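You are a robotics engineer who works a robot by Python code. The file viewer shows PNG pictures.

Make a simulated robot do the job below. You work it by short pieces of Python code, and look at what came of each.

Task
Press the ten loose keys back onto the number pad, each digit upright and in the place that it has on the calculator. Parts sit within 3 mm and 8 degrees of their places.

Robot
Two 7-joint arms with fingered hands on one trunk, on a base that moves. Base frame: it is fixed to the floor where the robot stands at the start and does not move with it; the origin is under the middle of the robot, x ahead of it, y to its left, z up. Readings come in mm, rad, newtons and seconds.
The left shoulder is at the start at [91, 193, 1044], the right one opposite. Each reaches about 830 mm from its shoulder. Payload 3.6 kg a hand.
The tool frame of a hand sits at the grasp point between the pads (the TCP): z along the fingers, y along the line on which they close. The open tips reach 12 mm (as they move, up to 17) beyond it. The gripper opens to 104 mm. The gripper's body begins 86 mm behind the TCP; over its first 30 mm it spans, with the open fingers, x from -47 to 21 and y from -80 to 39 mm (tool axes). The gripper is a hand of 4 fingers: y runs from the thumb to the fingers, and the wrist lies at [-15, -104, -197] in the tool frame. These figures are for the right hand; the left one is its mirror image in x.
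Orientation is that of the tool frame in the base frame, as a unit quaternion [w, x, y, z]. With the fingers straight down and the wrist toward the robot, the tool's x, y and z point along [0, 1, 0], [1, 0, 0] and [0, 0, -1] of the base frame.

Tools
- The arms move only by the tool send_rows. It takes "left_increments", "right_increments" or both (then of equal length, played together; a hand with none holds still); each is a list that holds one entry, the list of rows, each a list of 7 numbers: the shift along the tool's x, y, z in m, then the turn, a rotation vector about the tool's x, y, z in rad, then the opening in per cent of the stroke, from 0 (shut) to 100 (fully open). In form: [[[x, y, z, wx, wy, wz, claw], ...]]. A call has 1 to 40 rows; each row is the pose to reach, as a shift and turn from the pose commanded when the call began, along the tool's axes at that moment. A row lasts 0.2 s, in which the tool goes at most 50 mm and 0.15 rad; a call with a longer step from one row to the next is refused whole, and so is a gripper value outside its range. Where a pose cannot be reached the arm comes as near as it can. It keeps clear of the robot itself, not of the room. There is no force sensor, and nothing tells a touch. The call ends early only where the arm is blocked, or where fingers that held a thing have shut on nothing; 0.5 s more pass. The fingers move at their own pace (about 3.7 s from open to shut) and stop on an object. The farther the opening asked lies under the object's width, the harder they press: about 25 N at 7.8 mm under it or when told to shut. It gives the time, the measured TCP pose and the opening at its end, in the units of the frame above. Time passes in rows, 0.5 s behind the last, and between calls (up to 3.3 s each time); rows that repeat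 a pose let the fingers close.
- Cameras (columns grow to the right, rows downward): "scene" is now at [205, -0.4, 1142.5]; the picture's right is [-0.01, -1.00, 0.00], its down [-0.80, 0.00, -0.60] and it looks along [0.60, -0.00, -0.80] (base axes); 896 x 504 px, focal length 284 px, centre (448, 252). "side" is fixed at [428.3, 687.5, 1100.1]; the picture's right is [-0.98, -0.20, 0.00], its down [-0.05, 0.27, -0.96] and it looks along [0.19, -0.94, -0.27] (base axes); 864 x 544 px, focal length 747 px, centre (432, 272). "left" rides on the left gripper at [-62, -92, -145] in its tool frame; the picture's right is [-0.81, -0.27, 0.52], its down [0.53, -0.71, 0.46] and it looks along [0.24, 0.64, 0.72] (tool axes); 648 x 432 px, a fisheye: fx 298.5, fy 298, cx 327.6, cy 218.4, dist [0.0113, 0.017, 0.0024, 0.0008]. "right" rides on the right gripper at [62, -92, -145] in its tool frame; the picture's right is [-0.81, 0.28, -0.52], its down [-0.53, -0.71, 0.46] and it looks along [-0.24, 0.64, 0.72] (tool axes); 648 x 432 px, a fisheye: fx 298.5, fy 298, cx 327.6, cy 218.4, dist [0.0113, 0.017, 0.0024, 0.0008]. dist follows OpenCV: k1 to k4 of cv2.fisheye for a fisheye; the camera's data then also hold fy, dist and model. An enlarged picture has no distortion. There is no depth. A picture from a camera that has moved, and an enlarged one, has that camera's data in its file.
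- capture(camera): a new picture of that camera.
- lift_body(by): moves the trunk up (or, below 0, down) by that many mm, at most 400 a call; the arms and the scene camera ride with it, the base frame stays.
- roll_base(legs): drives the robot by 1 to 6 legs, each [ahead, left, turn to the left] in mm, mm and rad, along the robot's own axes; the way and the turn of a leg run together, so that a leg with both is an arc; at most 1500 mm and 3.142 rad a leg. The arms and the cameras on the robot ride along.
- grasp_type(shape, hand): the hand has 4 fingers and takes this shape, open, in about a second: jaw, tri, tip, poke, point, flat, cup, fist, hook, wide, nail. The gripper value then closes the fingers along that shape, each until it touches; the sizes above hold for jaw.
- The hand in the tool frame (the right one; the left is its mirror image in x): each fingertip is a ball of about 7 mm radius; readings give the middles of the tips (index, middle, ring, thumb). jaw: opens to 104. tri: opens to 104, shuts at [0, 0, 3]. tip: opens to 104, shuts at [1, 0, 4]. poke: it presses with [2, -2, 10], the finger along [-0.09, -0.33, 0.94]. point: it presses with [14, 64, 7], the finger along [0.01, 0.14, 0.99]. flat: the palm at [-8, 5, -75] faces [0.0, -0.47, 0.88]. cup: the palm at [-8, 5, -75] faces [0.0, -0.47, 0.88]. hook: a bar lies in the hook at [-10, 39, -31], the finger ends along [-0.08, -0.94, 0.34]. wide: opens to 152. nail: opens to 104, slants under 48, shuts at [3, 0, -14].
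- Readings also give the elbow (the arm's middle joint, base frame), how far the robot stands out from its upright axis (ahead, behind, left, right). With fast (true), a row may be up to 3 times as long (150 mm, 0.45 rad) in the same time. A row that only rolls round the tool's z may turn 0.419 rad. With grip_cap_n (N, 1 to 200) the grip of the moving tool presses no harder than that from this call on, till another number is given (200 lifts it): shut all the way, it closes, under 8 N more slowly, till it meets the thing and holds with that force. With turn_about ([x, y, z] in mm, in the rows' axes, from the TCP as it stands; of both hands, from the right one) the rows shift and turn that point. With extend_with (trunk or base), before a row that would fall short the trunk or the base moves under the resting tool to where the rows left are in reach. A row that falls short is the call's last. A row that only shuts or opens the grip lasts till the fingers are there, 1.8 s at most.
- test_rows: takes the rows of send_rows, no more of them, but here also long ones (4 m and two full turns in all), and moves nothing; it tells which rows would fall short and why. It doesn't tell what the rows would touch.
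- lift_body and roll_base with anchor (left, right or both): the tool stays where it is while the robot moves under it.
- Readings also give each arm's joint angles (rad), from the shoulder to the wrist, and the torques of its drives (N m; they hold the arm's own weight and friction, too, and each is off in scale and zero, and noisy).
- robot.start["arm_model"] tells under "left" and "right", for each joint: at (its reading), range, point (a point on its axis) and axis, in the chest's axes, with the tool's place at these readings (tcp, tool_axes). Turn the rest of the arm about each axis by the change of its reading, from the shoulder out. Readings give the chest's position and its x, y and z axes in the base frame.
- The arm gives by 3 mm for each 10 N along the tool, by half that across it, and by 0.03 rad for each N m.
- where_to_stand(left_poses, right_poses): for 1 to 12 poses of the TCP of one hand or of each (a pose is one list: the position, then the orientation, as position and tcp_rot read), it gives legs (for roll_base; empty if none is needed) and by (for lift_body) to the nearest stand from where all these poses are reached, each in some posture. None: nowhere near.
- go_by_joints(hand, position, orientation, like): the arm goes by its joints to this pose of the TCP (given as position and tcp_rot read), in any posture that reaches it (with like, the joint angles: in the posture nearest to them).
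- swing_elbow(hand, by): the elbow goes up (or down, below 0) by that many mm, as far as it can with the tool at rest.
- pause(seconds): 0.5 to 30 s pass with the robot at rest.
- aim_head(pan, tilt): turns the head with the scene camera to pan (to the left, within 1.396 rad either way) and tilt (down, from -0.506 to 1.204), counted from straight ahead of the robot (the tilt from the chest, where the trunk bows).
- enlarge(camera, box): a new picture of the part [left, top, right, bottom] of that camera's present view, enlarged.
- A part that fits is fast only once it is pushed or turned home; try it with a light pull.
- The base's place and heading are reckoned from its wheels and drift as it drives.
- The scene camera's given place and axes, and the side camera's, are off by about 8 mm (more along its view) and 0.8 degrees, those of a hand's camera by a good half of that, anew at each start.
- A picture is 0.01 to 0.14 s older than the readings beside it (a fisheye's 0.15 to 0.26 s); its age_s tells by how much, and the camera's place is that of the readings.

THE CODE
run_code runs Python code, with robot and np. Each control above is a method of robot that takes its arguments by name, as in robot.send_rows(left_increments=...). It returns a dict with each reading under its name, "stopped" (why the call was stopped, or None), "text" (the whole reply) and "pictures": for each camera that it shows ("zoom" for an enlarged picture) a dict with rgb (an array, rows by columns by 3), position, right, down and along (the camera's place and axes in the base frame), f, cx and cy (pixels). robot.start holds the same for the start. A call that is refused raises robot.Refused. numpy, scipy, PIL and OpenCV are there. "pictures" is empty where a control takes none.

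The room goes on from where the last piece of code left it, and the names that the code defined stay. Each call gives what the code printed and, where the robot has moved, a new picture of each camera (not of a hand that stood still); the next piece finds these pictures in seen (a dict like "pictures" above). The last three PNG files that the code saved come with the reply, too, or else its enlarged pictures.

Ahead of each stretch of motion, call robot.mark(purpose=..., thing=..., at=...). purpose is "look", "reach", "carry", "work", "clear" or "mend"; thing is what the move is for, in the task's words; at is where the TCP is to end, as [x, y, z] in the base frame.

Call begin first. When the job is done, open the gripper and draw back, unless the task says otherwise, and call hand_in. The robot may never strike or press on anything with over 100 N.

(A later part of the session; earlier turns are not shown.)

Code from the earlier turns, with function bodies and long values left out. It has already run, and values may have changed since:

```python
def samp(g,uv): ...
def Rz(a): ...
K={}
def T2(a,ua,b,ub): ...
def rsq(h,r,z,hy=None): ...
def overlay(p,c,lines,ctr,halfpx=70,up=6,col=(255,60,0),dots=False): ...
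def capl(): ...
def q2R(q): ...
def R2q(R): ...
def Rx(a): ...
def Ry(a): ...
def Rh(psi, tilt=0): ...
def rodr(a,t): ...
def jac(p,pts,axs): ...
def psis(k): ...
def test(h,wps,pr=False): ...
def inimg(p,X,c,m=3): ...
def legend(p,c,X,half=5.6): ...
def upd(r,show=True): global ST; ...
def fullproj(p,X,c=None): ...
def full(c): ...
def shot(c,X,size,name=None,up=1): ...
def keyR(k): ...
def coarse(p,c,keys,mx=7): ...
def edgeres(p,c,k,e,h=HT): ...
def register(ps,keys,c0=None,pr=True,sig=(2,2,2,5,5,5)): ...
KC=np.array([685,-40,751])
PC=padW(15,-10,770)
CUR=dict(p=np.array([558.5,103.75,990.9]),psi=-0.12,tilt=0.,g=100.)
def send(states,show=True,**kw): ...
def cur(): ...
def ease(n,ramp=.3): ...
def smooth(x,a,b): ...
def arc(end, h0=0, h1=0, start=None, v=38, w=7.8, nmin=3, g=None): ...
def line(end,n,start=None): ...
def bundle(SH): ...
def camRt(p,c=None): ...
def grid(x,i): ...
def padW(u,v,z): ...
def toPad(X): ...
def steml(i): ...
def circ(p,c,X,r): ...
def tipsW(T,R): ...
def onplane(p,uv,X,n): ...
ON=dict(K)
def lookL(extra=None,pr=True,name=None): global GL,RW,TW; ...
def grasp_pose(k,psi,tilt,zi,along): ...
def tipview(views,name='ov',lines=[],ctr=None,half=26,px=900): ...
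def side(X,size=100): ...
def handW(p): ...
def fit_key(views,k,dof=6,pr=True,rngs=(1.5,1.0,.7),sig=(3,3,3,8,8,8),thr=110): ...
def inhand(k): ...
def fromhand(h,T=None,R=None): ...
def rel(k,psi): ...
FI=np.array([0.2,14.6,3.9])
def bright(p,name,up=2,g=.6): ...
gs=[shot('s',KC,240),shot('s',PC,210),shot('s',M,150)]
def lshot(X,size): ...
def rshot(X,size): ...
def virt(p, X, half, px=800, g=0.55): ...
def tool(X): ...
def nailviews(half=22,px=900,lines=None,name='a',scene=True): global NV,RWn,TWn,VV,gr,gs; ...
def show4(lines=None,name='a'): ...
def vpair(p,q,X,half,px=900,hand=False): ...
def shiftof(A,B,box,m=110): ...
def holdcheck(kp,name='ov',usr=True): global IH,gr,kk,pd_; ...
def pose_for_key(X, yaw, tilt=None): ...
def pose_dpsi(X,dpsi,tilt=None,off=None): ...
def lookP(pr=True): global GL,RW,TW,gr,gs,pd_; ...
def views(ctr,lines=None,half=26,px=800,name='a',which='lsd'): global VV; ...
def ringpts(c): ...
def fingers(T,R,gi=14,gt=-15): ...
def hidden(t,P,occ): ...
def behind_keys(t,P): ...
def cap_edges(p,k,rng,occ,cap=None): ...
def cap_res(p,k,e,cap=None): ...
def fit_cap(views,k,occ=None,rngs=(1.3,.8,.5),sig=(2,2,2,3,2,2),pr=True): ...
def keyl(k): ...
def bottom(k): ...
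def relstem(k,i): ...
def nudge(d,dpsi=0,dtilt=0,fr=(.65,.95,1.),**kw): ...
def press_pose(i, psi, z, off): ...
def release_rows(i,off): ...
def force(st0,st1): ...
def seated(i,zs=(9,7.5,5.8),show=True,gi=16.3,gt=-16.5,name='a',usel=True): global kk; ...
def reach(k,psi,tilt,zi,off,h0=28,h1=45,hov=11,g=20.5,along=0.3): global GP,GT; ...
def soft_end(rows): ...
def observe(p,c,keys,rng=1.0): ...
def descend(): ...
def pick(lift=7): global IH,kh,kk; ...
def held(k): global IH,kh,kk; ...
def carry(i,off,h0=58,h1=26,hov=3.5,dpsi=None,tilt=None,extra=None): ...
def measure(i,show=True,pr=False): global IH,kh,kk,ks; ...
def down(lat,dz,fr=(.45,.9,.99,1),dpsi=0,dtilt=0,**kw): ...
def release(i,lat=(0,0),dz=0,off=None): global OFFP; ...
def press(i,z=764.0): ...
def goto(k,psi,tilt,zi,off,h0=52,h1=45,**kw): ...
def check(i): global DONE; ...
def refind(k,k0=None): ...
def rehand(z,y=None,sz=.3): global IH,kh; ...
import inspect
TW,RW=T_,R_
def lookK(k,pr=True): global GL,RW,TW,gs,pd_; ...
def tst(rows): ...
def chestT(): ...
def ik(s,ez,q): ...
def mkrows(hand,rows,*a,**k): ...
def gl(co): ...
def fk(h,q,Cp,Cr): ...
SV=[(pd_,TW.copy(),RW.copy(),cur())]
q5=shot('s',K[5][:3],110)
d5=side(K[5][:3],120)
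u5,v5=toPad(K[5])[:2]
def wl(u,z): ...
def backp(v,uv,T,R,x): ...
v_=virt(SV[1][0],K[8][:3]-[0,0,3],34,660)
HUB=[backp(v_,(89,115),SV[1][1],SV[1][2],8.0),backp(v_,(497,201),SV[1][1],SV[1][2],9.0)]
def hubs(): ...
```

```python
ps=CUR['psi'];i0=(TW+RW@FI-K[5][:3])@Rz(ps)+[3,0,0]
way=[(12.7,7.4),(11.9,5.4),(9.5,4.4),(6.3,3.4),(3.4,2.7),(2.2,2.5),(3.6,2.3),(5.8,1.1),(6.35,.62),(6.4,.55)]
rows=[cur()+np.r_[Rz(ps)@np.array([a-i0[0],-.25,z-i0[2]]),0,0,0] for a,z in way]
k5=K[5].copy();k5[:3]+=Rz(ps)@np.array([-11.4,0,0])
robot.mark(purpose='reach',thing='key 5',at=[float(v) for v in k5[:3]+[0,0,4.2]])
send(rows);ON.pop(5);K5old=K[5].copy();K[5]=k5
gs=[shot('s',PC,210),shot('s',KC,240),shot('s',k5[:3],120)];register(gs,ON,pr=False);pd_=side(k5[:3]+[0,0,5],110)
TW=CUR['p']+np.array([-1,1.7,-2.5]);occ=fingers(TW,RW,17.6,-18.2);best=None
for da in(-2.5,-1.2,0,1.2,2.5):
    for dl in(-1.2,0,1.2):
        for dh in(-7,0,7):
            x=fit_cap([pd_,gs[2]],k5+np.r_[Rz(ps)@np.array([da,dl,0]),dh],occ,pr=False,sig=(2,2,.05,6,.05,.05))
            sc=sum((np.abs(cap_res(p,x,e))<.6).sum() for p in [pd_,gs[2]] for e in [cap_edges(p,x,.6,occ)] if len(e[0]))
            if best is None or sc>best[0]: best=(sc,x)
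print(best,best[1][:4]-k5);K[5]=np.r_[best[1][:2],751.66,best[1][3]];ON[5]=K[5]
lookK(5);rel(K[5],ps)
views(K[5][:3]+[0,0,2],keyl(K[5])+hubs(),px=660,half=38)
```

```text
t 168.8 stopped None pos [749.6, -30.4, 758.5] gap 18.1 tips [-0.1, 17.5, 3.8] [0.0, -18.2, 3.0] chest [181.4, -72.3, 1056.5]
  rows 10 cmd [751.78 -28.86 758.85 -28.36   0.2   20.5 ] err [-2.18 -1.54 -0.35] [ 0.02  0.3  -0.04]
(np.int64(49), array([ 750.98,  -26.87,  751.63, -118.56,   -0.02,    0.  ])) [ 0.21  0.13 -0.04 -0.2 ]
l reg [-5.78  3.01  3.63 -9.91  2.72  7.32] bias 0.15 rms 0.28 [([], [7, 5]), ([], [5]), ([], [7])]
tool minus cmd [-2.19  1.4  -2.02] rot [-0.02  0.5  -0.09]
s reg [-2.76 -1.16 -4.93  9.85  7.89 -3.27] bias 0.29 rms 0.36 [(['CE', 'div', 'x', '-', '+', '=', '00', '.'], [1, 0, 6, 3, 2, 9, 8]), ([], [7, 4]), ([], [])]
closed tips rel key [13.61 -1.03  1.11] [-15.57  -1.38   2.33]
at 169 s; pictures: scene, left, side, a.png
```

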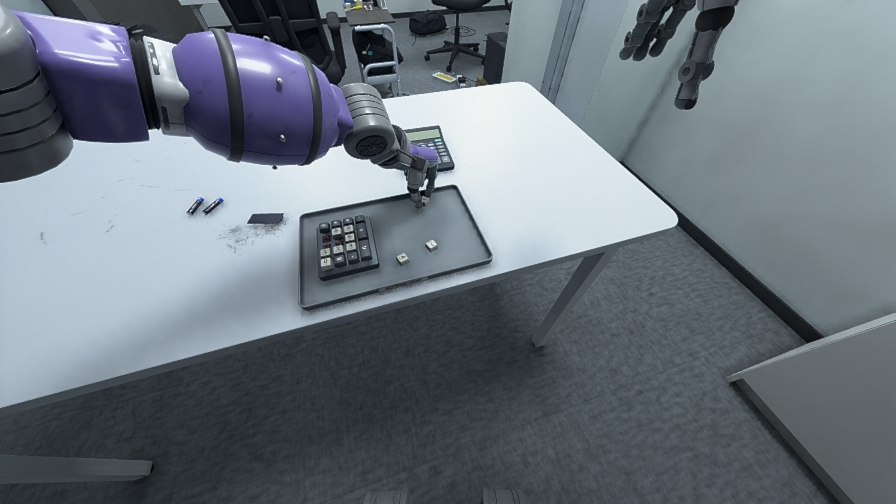

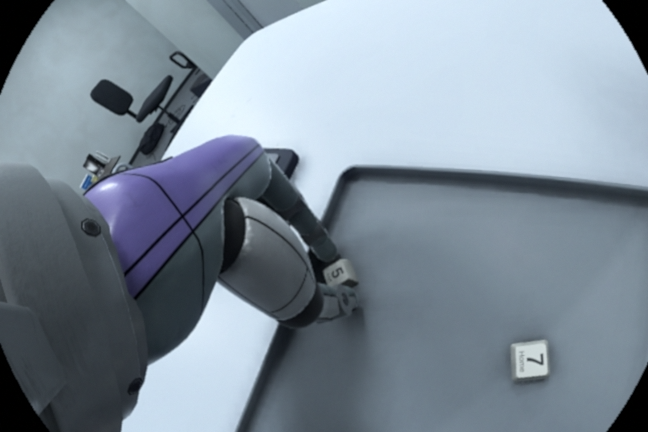

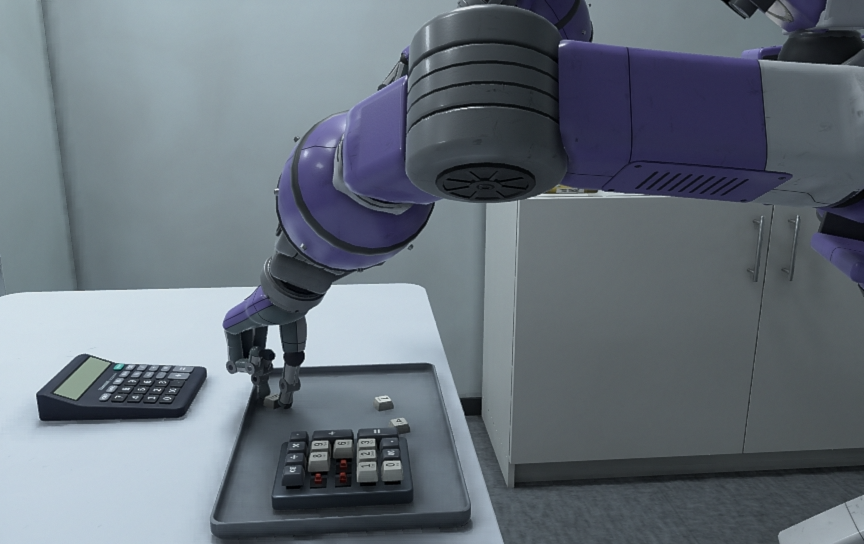

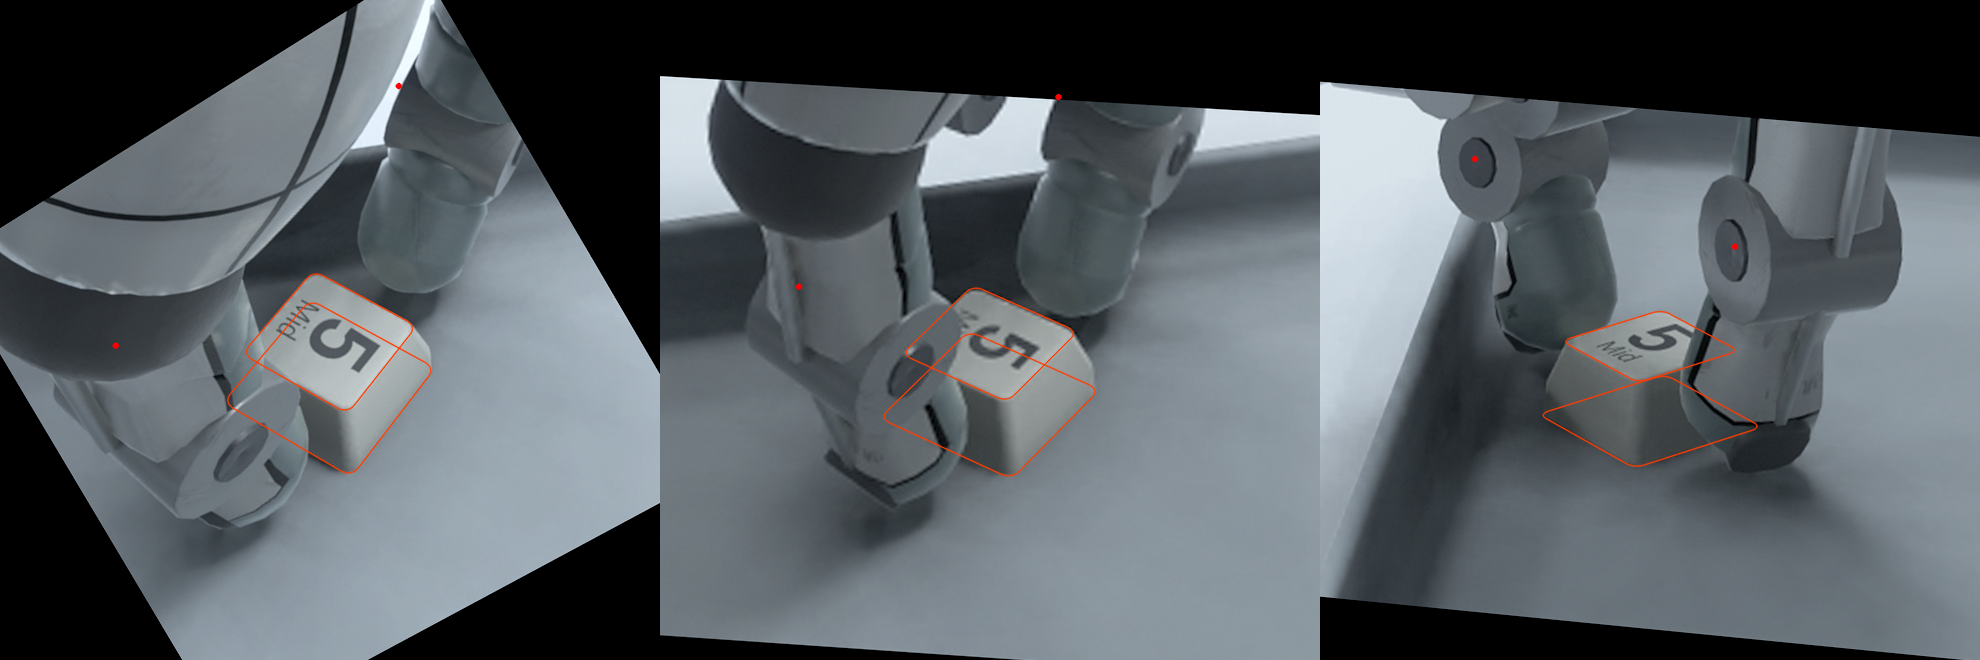

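```python
GT=grasp_pose(5,CUR['psi'],0.2,0.4,0.2); print(GT-TW); pick()
```

```text
[ 1.58  0.5  -0.82]
t 170.5 stopped None pos [752.6, -29.1, 763.6] gap 11.2 tips [0.4, 12.5, 3.9] [-0.2, -15.3, 3.0] chest [181.5, -72.3, 1056.5]
  rows 7 cmd [753.36 -28.36 765.03 -28.36   0.2    0.  ] err [-0.76 -0.74 -1.43] [ 0.18  0.26 -0.04]
tool minus cmd [-1.16  1.64 -1.27] rot [ 0.06  0.23 -0.09]
planned in hand [ 0.02 -0.16  4.35]
score 51 key [ 752.28  -27.13  759.35 -119.72   -0.35   -0.87] in hand [-0.31  0.29  4.4 ]
closed tips rel key [14.31  0.49  0.39] [-14.88   0.14   1.51]
at 171 s; pictures: scene, left, side, a.png
```

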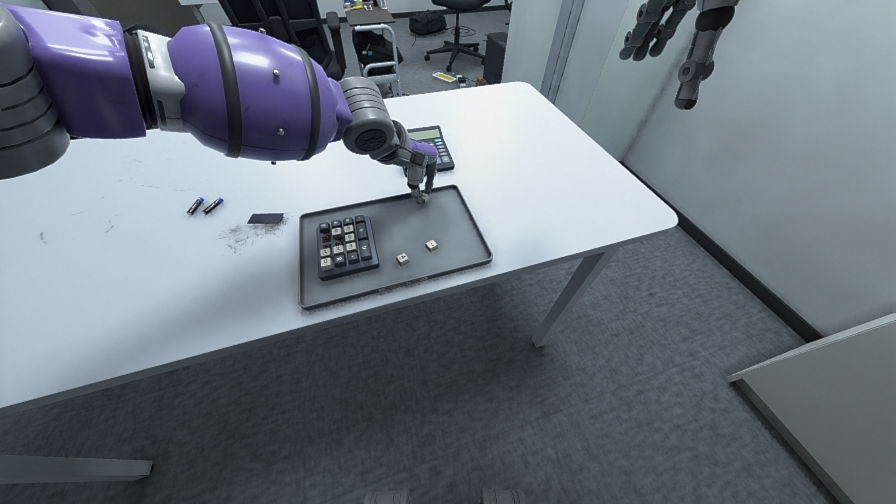

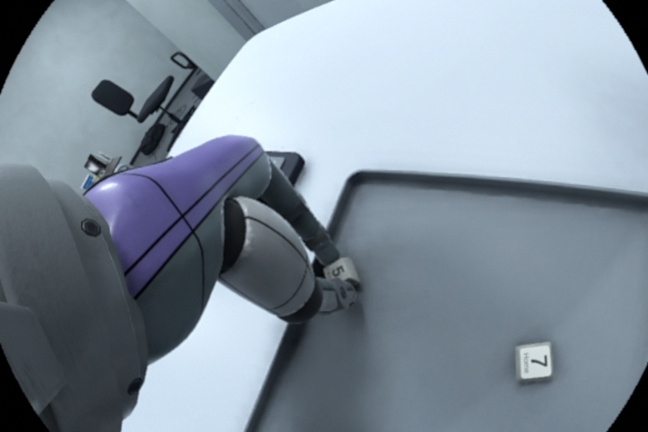

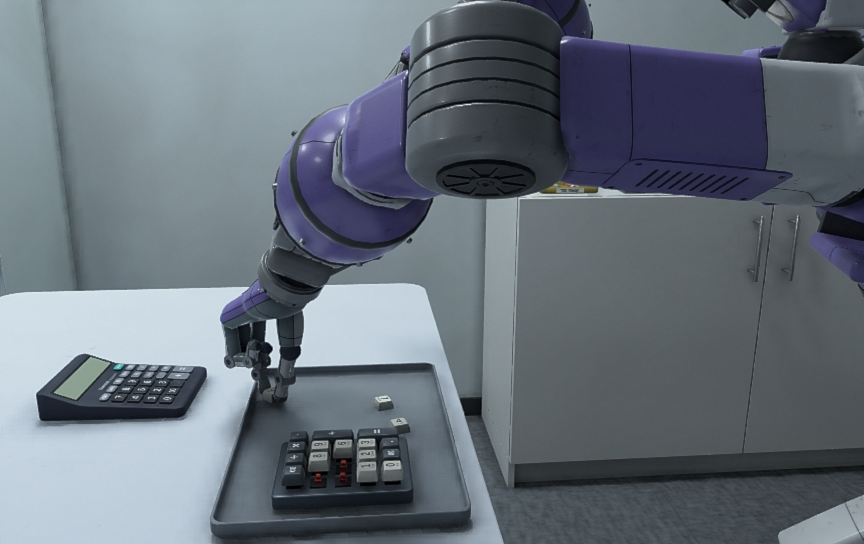

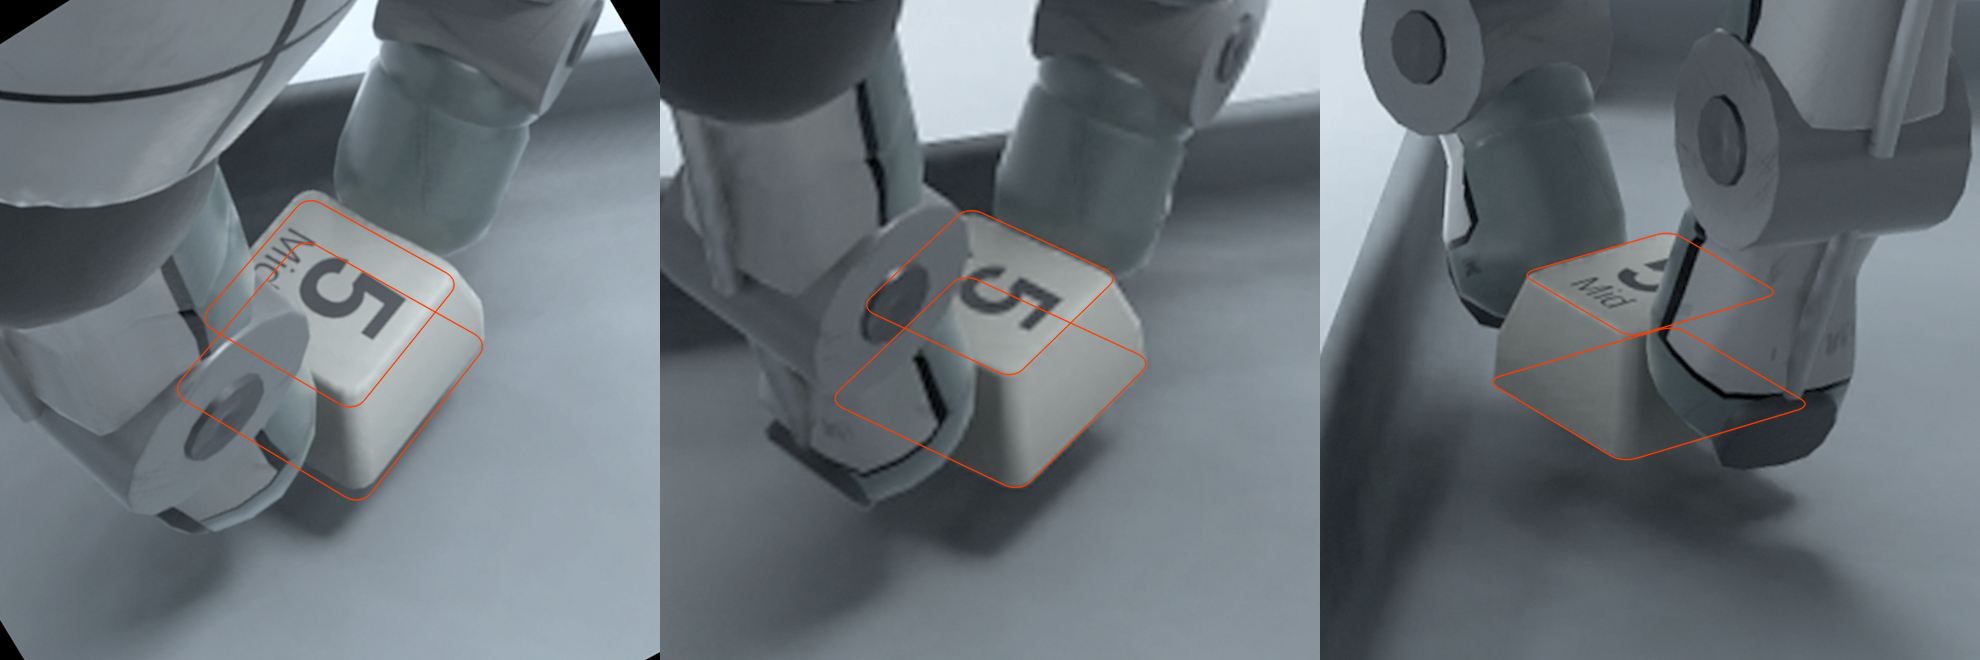

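```python
rehand(3.8)
carry(5,np.array([0.3,2.3,-1.3]),h0=50,h1=38,hov=5.8,tilt=6.8)
```

```text
in hand [-0.29  0.46  3.19] [ 752.45  -27.19  760.56 -119.72   -0.48   -0.99] 33
24 rows, lowest over the pad 801.4335784621393 every row is in reach
t 175.5 stopped None pos [624.1, 113.5, 785.5] gap 11.2 tips [0.4, 12.5, 3.9] [-0.2, -15.3, 3.0] chest [181.0, -71.1, 1057.0]
  rows 24 cmd [624.5  113.58 785.7  108.54   6.8    0.  ] err [-0.4  -0.08 -0.2 ] [ 0.26  0.21 -0.22]
cap [625.72 116.1  780.29  16.68  -5.64  -0.6 ] n [13, 50] res 0.21
cap [625.14 116.07 780.91  17.71  -5.23  -1.2 ] n [33, 11, 52] res 0.37
tool-cmd [ 0.43  2.34 -1.42] in hand [-0.26  0.32  3.1 ]
  hand bottom rel stem [ 0.15 -0.02  5.82] yaw 0.5 tilt (about u, v) [-5.   -0.51]
  fixed bottom rel stem [ 0.46 -0.15  4.96] yaw -0.3 tilt (about u, v) [-5.57  1.07]
  all bottom rel stem [0.02 0.03 5.57] yaw 0.7 tilt (about u, v) [-5.35  0.38]
  lowest z: index 771.3 thumb 774.6
at 176 s; pictures: scene, left, side, a.png
```

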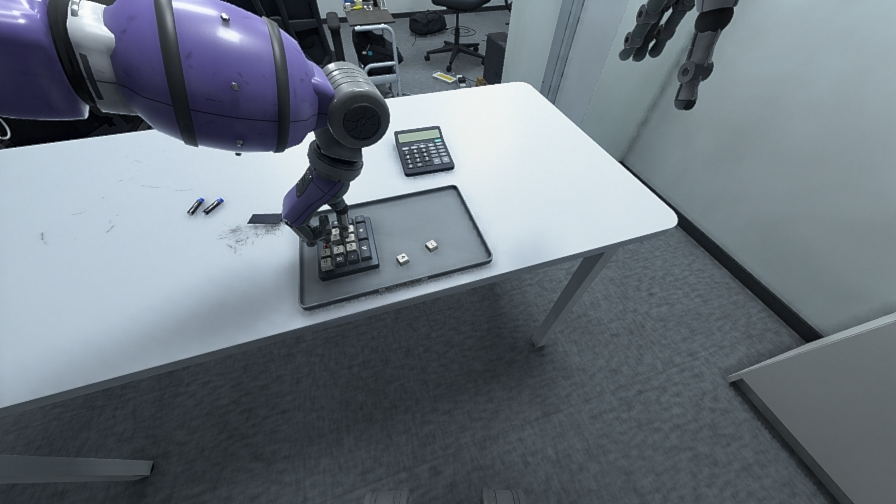

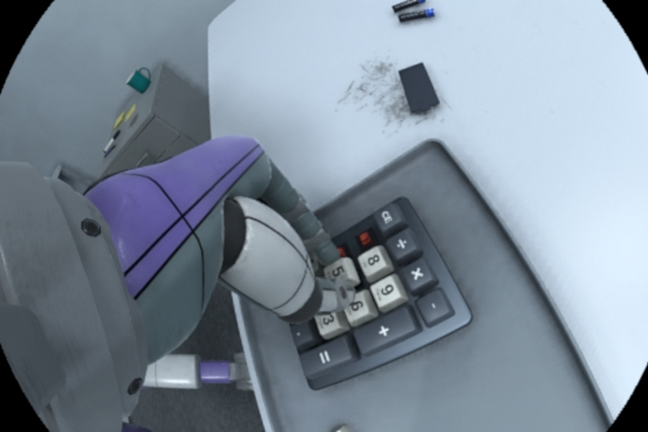

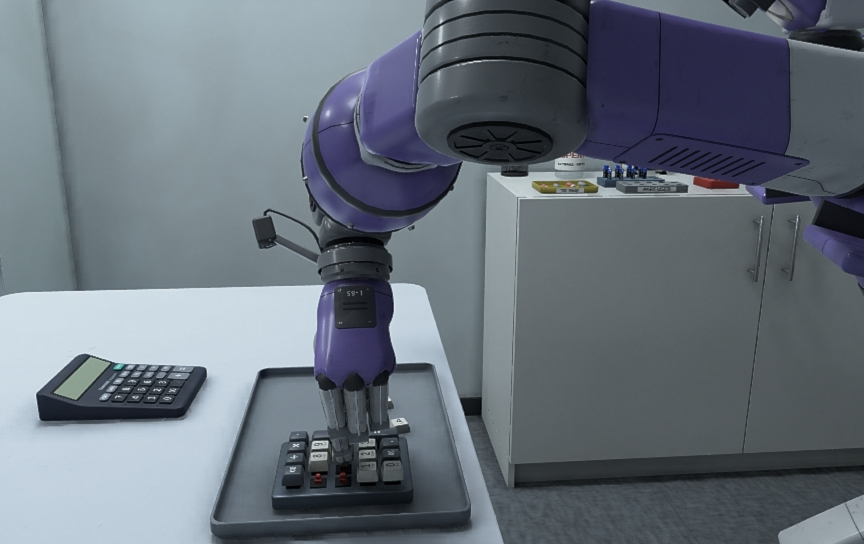

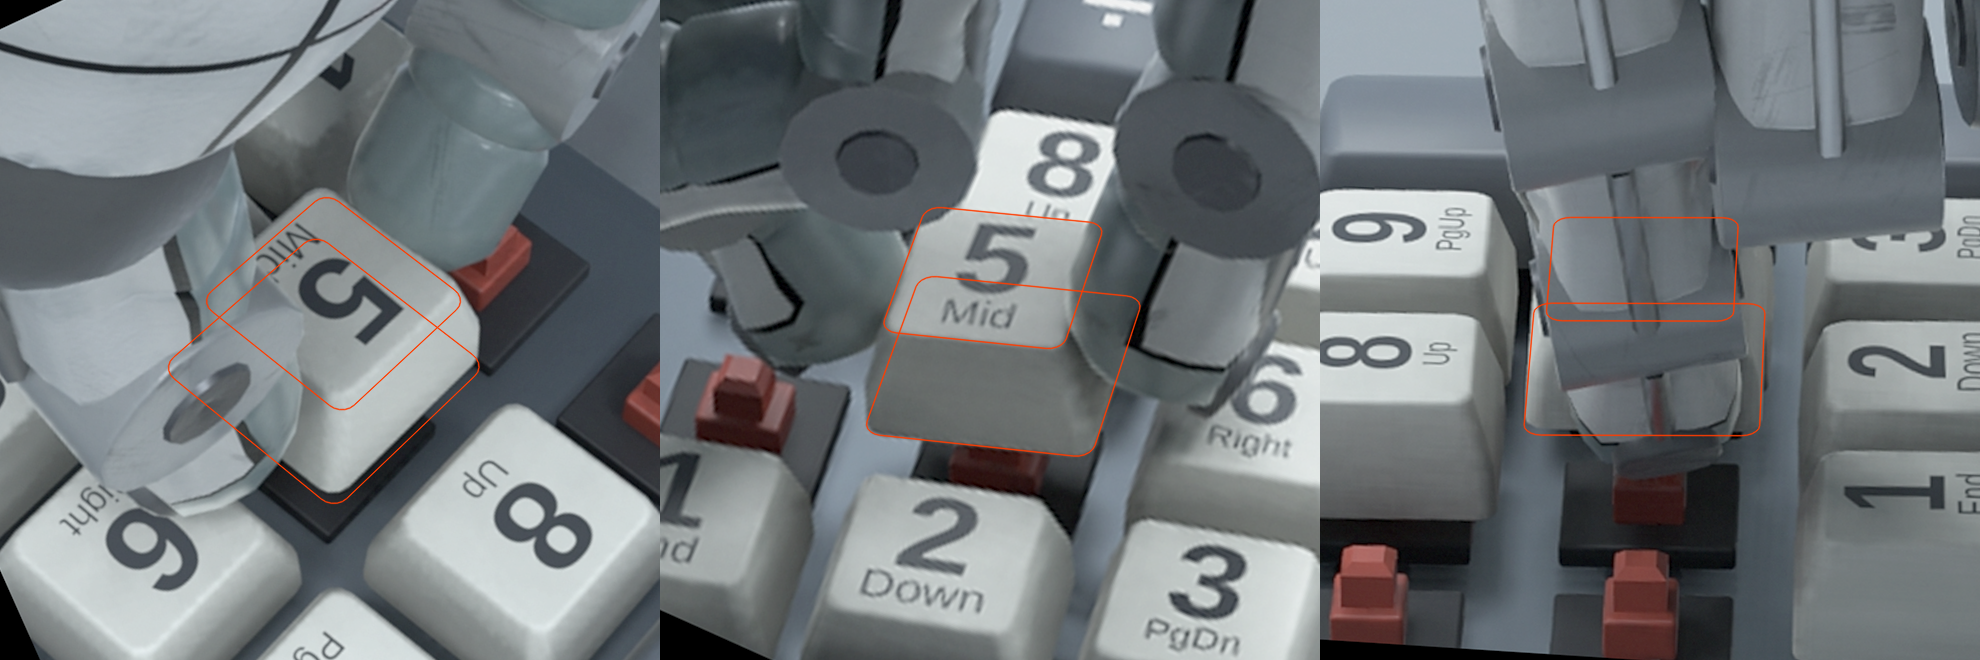

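```python
down([-0.2,-0.15],3.3,dtilt=0.8,dpsi=-0.3); measure(5)
```

```text
t 176.4 stopped None pos [624.0, 112.3, 782.1] gap 11.2 tips [0.4, 12.5, 3.9] [-0.2, -15.3, 3.0] chest [180.8, -71.1, 1057.0]
  rows 4 cmd [624.3  113.55 782.39 108.24   7.6    0.  ] err [-0.3  -1.25 -0.29] [ 0.24  0.3  -0.38]
cap [625.4  116.   777.4   15.53  -6.5   -0.38] n [11, 55] res 0.18
cap [624.77 115.82 778.07  16.75  -5.63  -0.07] n [34, 8, 57] res 0.18
tool-cmd [ 0.11  2.05 -1.07] in hand [-0.26  0.4   3.05]
  hand bottom rel stem [-0.45 -0.31  2.93] yaw -0.1 tilt (about u, v) [-6.11 -0.41]
  fixed bottom rel stem [ 0.05 -0.27  2.08] yaw -1.5 tilt (about u, v) [-6.33  1.53]
  all bottom rel stem [-0.61 -0.11  2.74] yaw -0.2 tilt (about u, v) [-5.41  1.57]
  lowest z: index 768.2 thumb 771.8
at 176 s; pictures: scene, side, a.png
```

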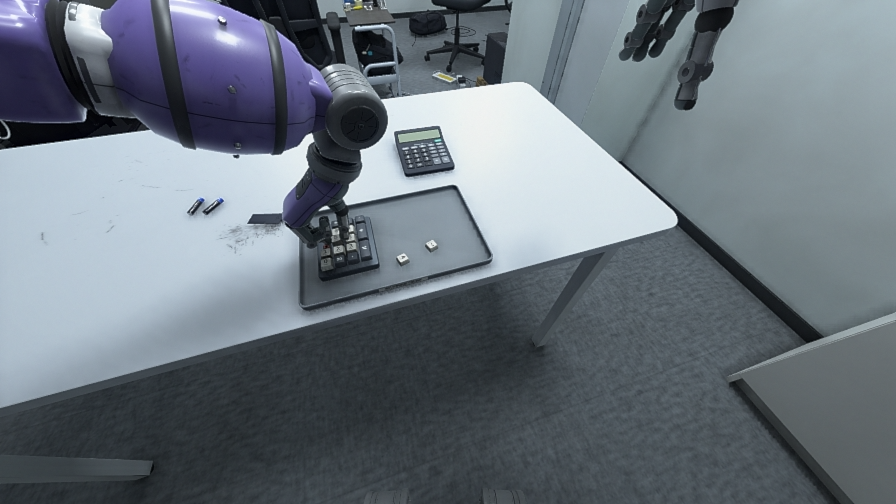

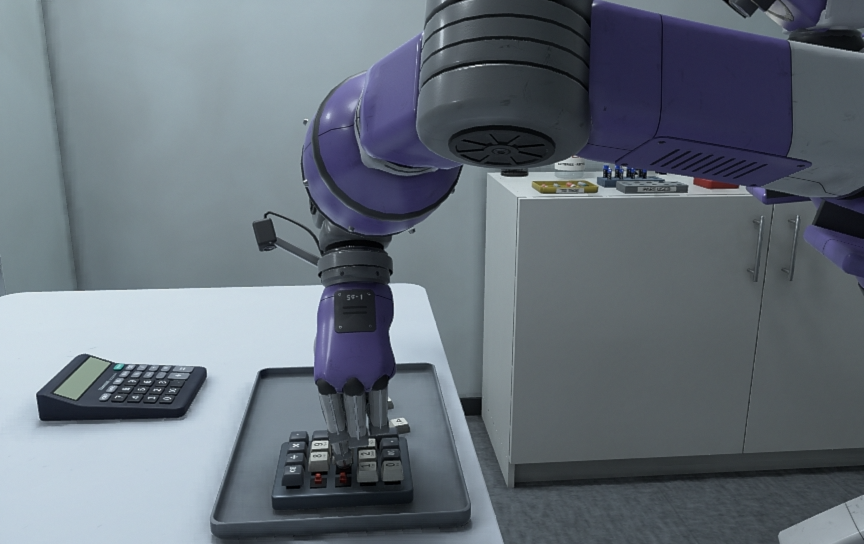

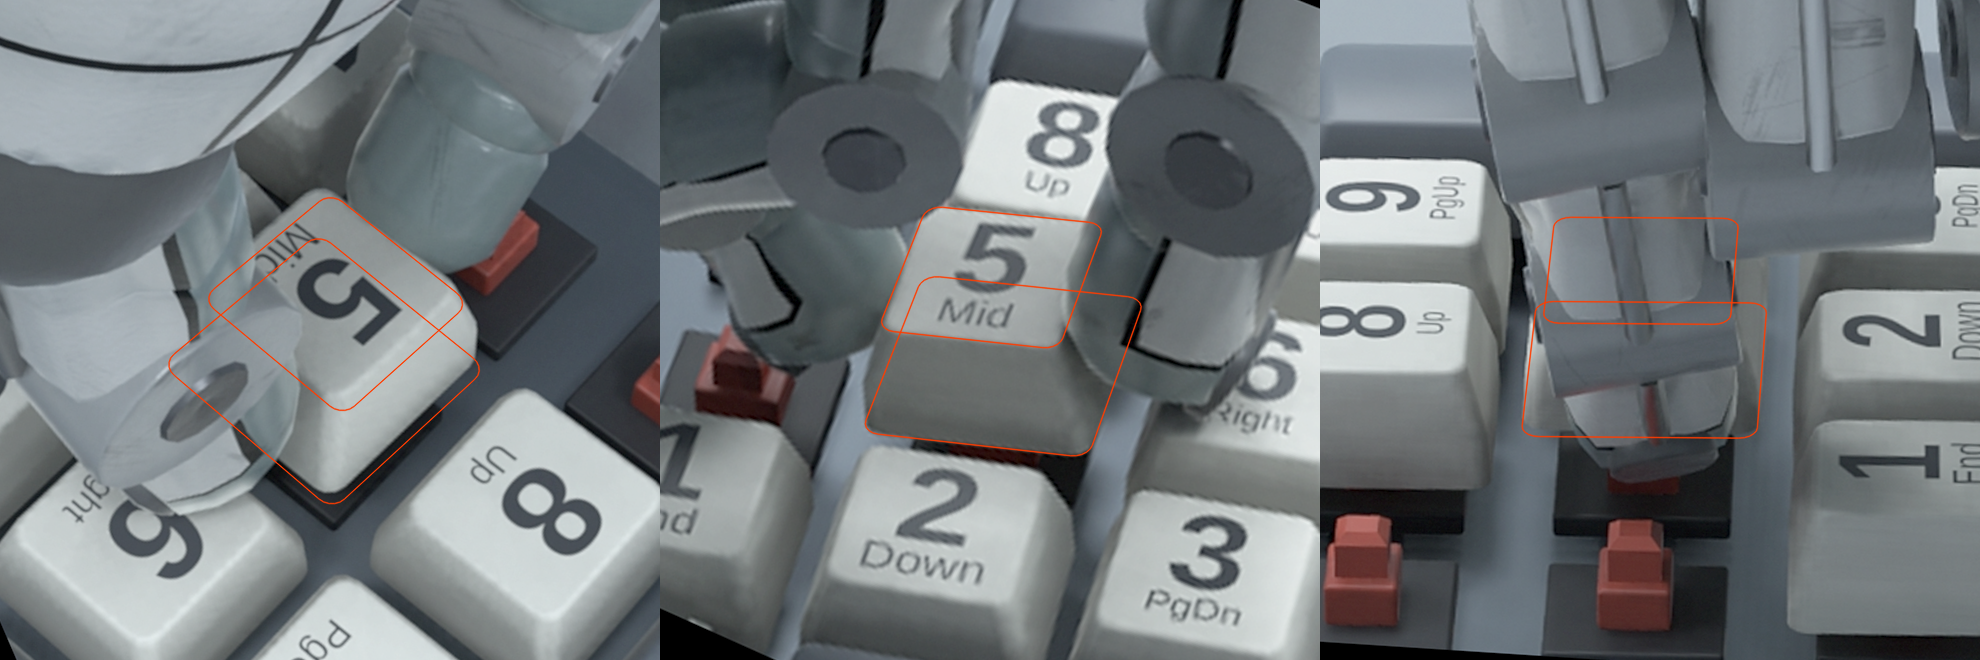

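```python
release(5,(0.25,0.0),0.65)
```

```text
t 179.3 stopped None pos [628.3, 96.5, 792.7] gap 16.9 tips [-0.1, 17.0, 3.1] [0.8, -18.9, 2.5] chest [180.9, -71.1, 1057.0]
  rows 10 cmd [630.32  97.82 792.42 108.24   8.    17.5 ] err [-2.02 -1.32  0.28] [ 0.1   0.01 -0.24]
key 5 score 99 bottom rel stem [-0.06  0.06 -2.52] top z 772.85 yaw -1.1 tilt [-0.38  0.87] tool-cmd [-0.54  3.48 -0.93]
at 179 s; pictures: scene, left, side, a.png
```

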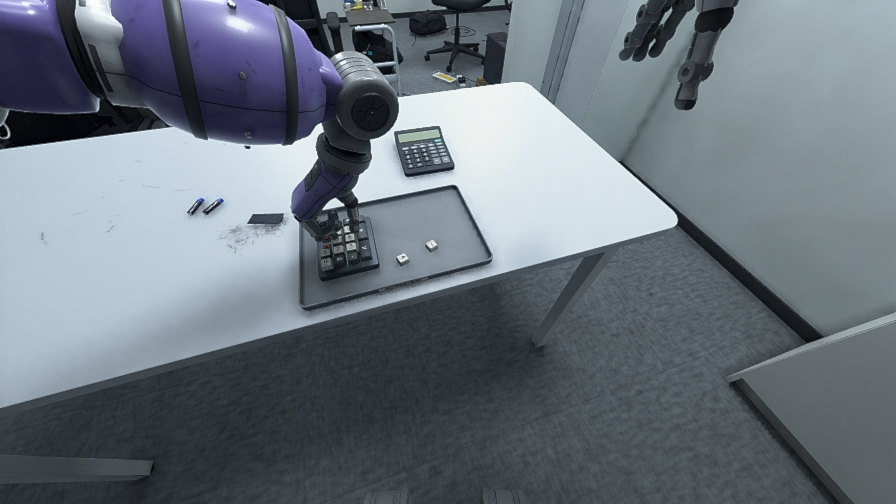

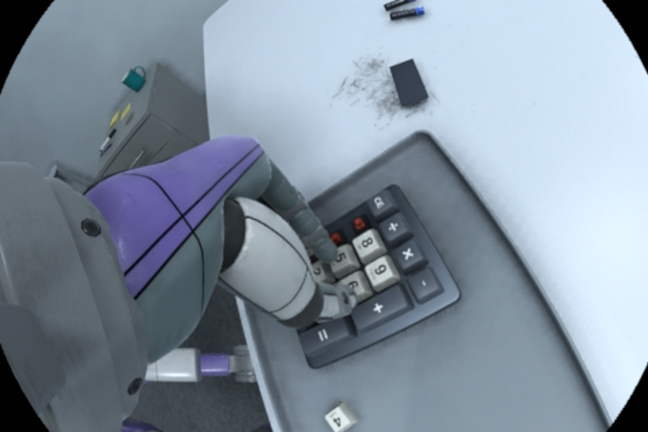

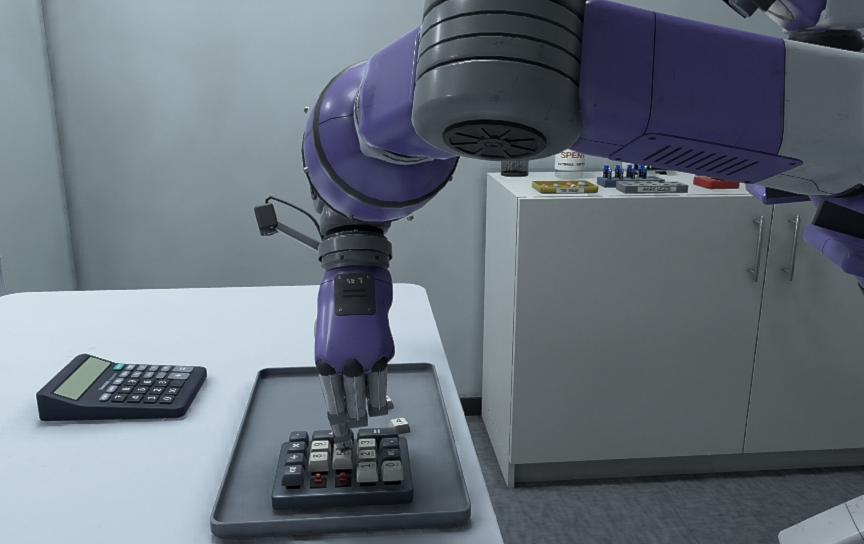

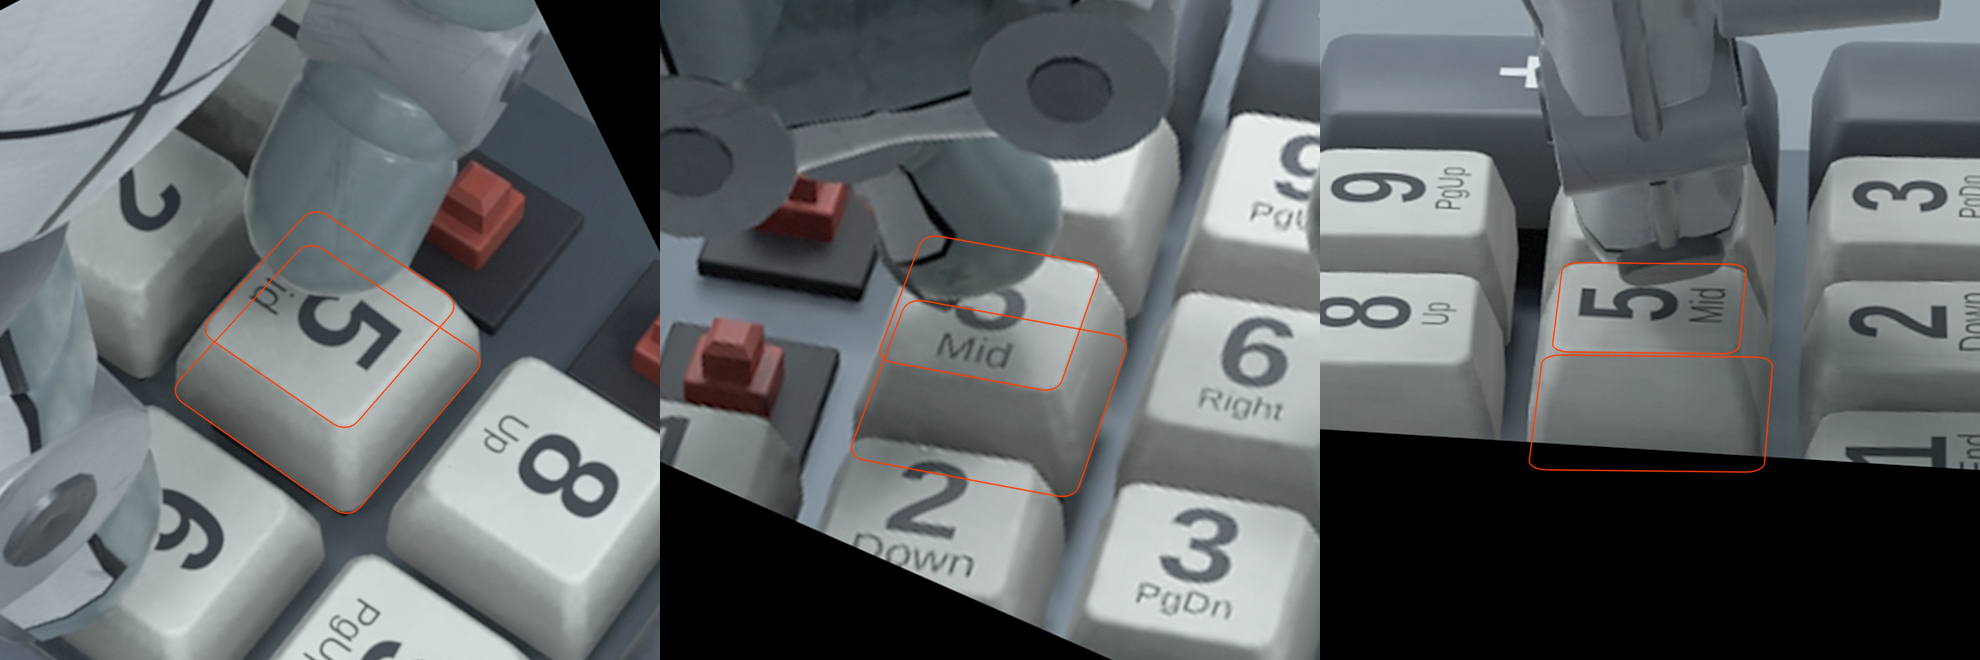

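```python
OFFP=np.array([-0.4,3.7,-1.0])
if press(5):
    goto(4,psis(4)[0],0.2,0.35,np.array([-1.4,2.3,-1.6]),h0=50,h1=50)
    check(5)
    views(K[4][:3],keyl(K[4]),px=660,half=34)
```

```text
t 180.4 stopped None pos [630.1, 97.8, 786.0] gap 17.2 tips [0.5, 15.2, 3.5] [0.8, -18.9, 2.5] chest [179.1, -71.2, 1056.5]
  rows 5 cmd [630.96  96.24 778.83 108.24   8.    17.5 ] err [-0.86  1.56  7.17] [ 0.6  -0.15 -0.23]
force [-2.38  4.14 14.47]
key 5 score 72 bottom rel stem [ 0.06 -0.02 -5.82] top z 769.56 yaw -1.3 tilt [0.16 1.09] tool-cmd [0.14 3.83 4.82]
thumb lowest 774.4
27 rows, lowest over the pad 801.8164529697926 every row is in reach
t 185.9 stopped None pos [602.0, 1.2, 769.1] gap 20.4 tips [0.7, 17.9, 3.6] [0.8, -18.9, 2.5] chest [179.7, -71.3, 1057.0]
  rows 27 cmd [603.73   1.03 768.57 -56.54   0.2   20.5 ] err [-1.73  0.17  0.53] [ 0.14  0.46 -0.21]
tool minus cmd [-2.08  2.67 -0.61] rot [ 0.05  0.33 -0.21]
closed tips rel key [14.2  -0.24 12.28] [-14.99  -0.53  13.4 ]
cap [625.43 115.22 771.62  15.91   0.03   0.05] n [86, 38] res 0.39
key 5 rests at [ 0.1   0.02 -3.76] top z 771.62 yaw -1.1
at 186 s; pictures: scene, left, side, p.png, a.png
```

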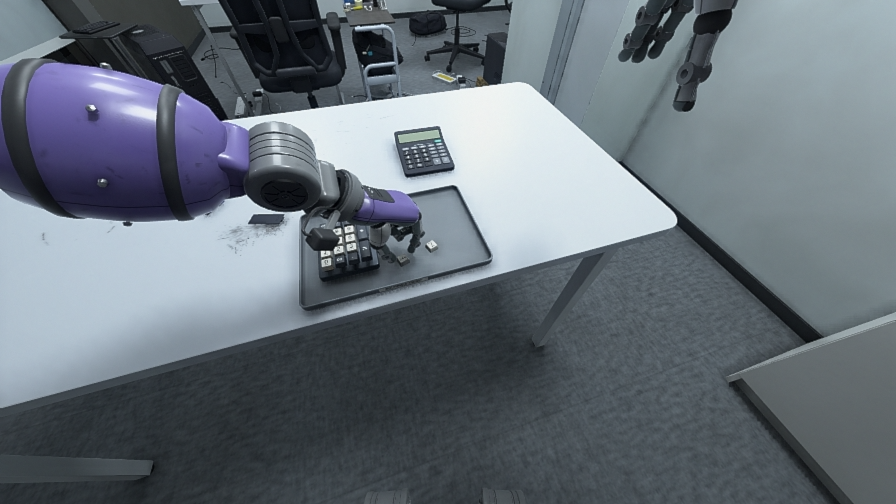

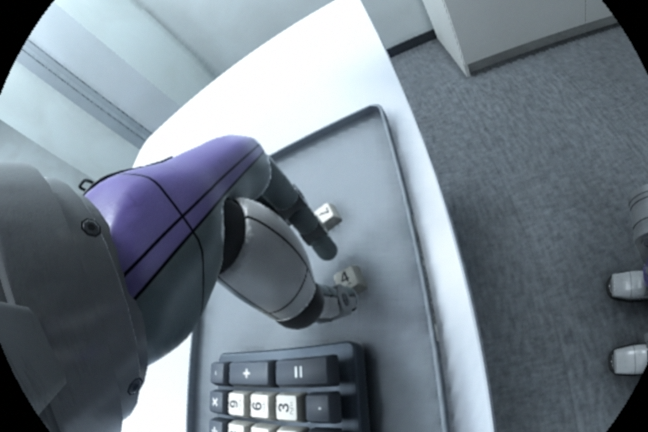

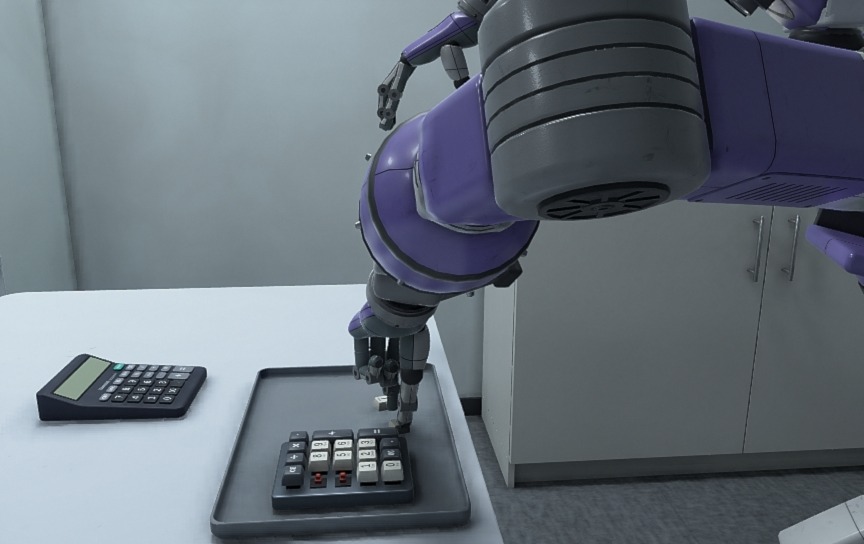

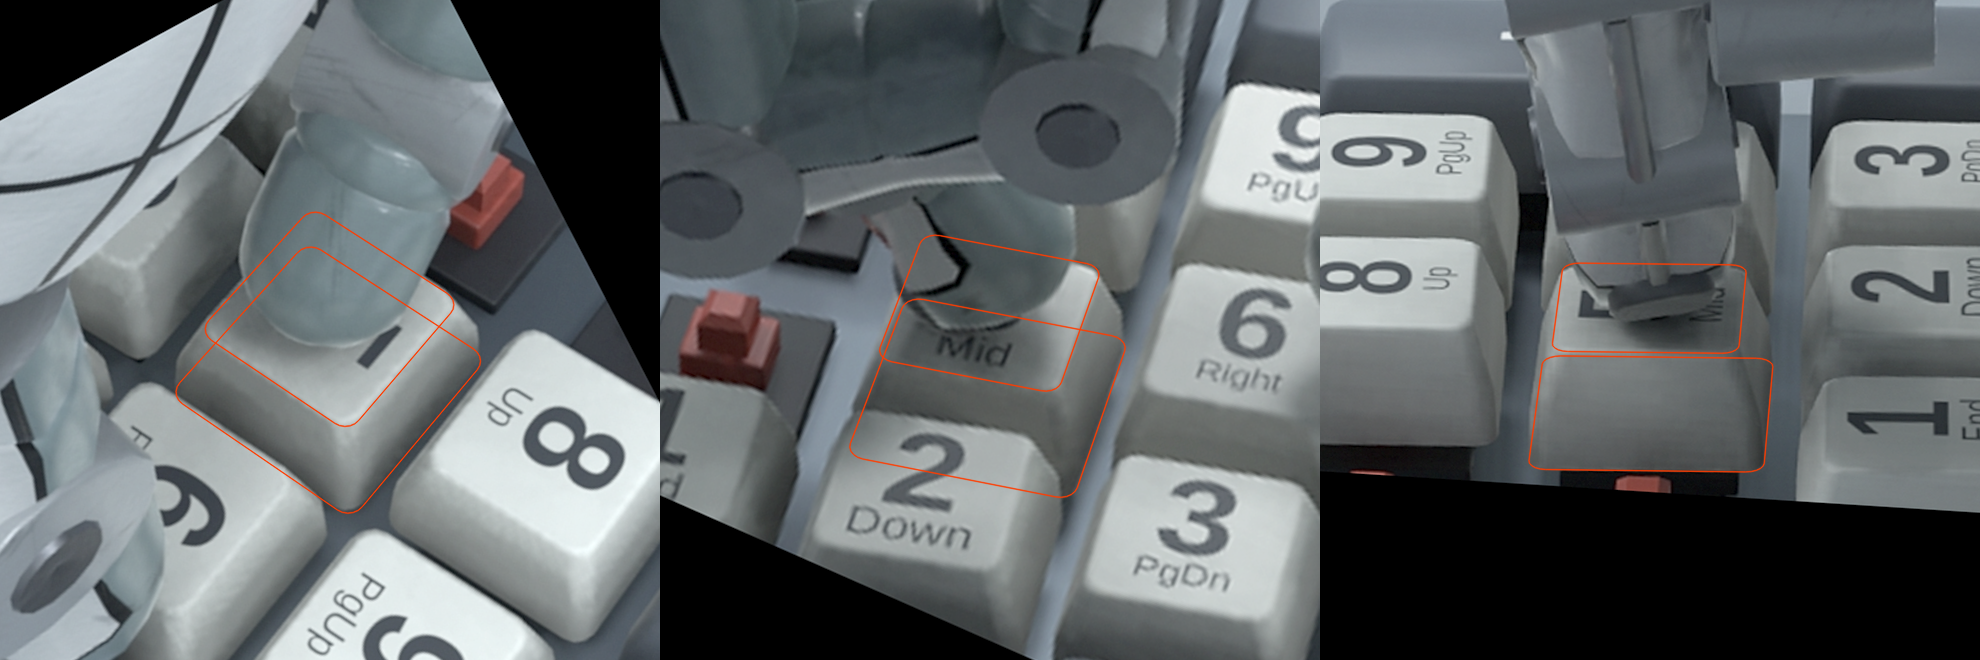

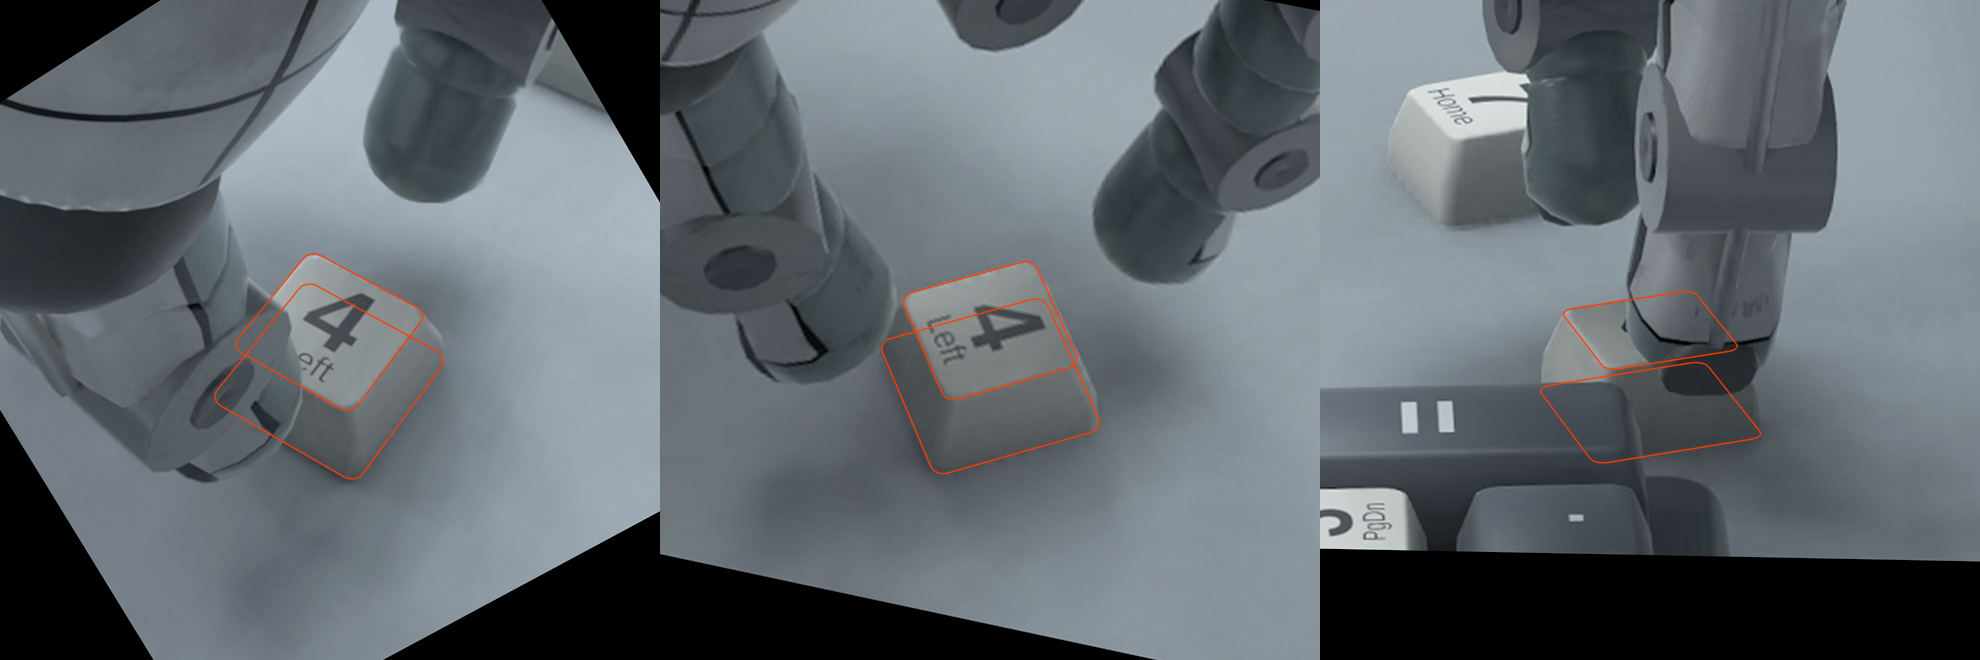

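```python
GT[2]+=0.6; descend(); GT[2]-=0.6
lookK(4,True); rel(K[4],CUR['psi']); print(GT-TW)
views(K[4][:3]-[0,0,3],keyl(K[4])+hubs(),px=660,half=34)
```

```text
t 187.1 stopped None pos [602.0, 0.2, 757.9] gap 20.4 tips [0.7, 17.9, 3.6] [0.8, -18.9, 2.5] chest [179.6, -71.2, 1057.0]
  rows 5 cmd [604.42   0.66 757.18 -56.54   0.2   20.5 ] err [-2.42 -0.46  0.72] [ 0.14  0.46 -0.21]
l reg [-4.38  2.92  0.62 -7.93  0.26  8.41] bias 0.17 rms 0.48 [(['+', '=', '.'], [7, 4, 6, 3, 2, 5]), ([], [4]), (['div', 'x', '-', '+', '=', '00', '.'], [6, 3, 2, 9, 8, 5])]
tool minus cmd [-1.87  3.08 -1.34] rot [ 0.03  0.41 -0.08]
s reg [-0.98 -0.94 -4.97 10.24  4.4  -3.  ] bias 0.19 rms 0.39 [(['CE', '=', '00', '.'], [0, 6, 3, 9, 8, 5]), ([], [7]), ([], [7])]
closed tips rel key [14.65  0.56  0.16] [-14.54   0.21   1.29]
[-0.21 -0.41  0.13]
at 187 s; pictures: scene, left, side, a.png
```

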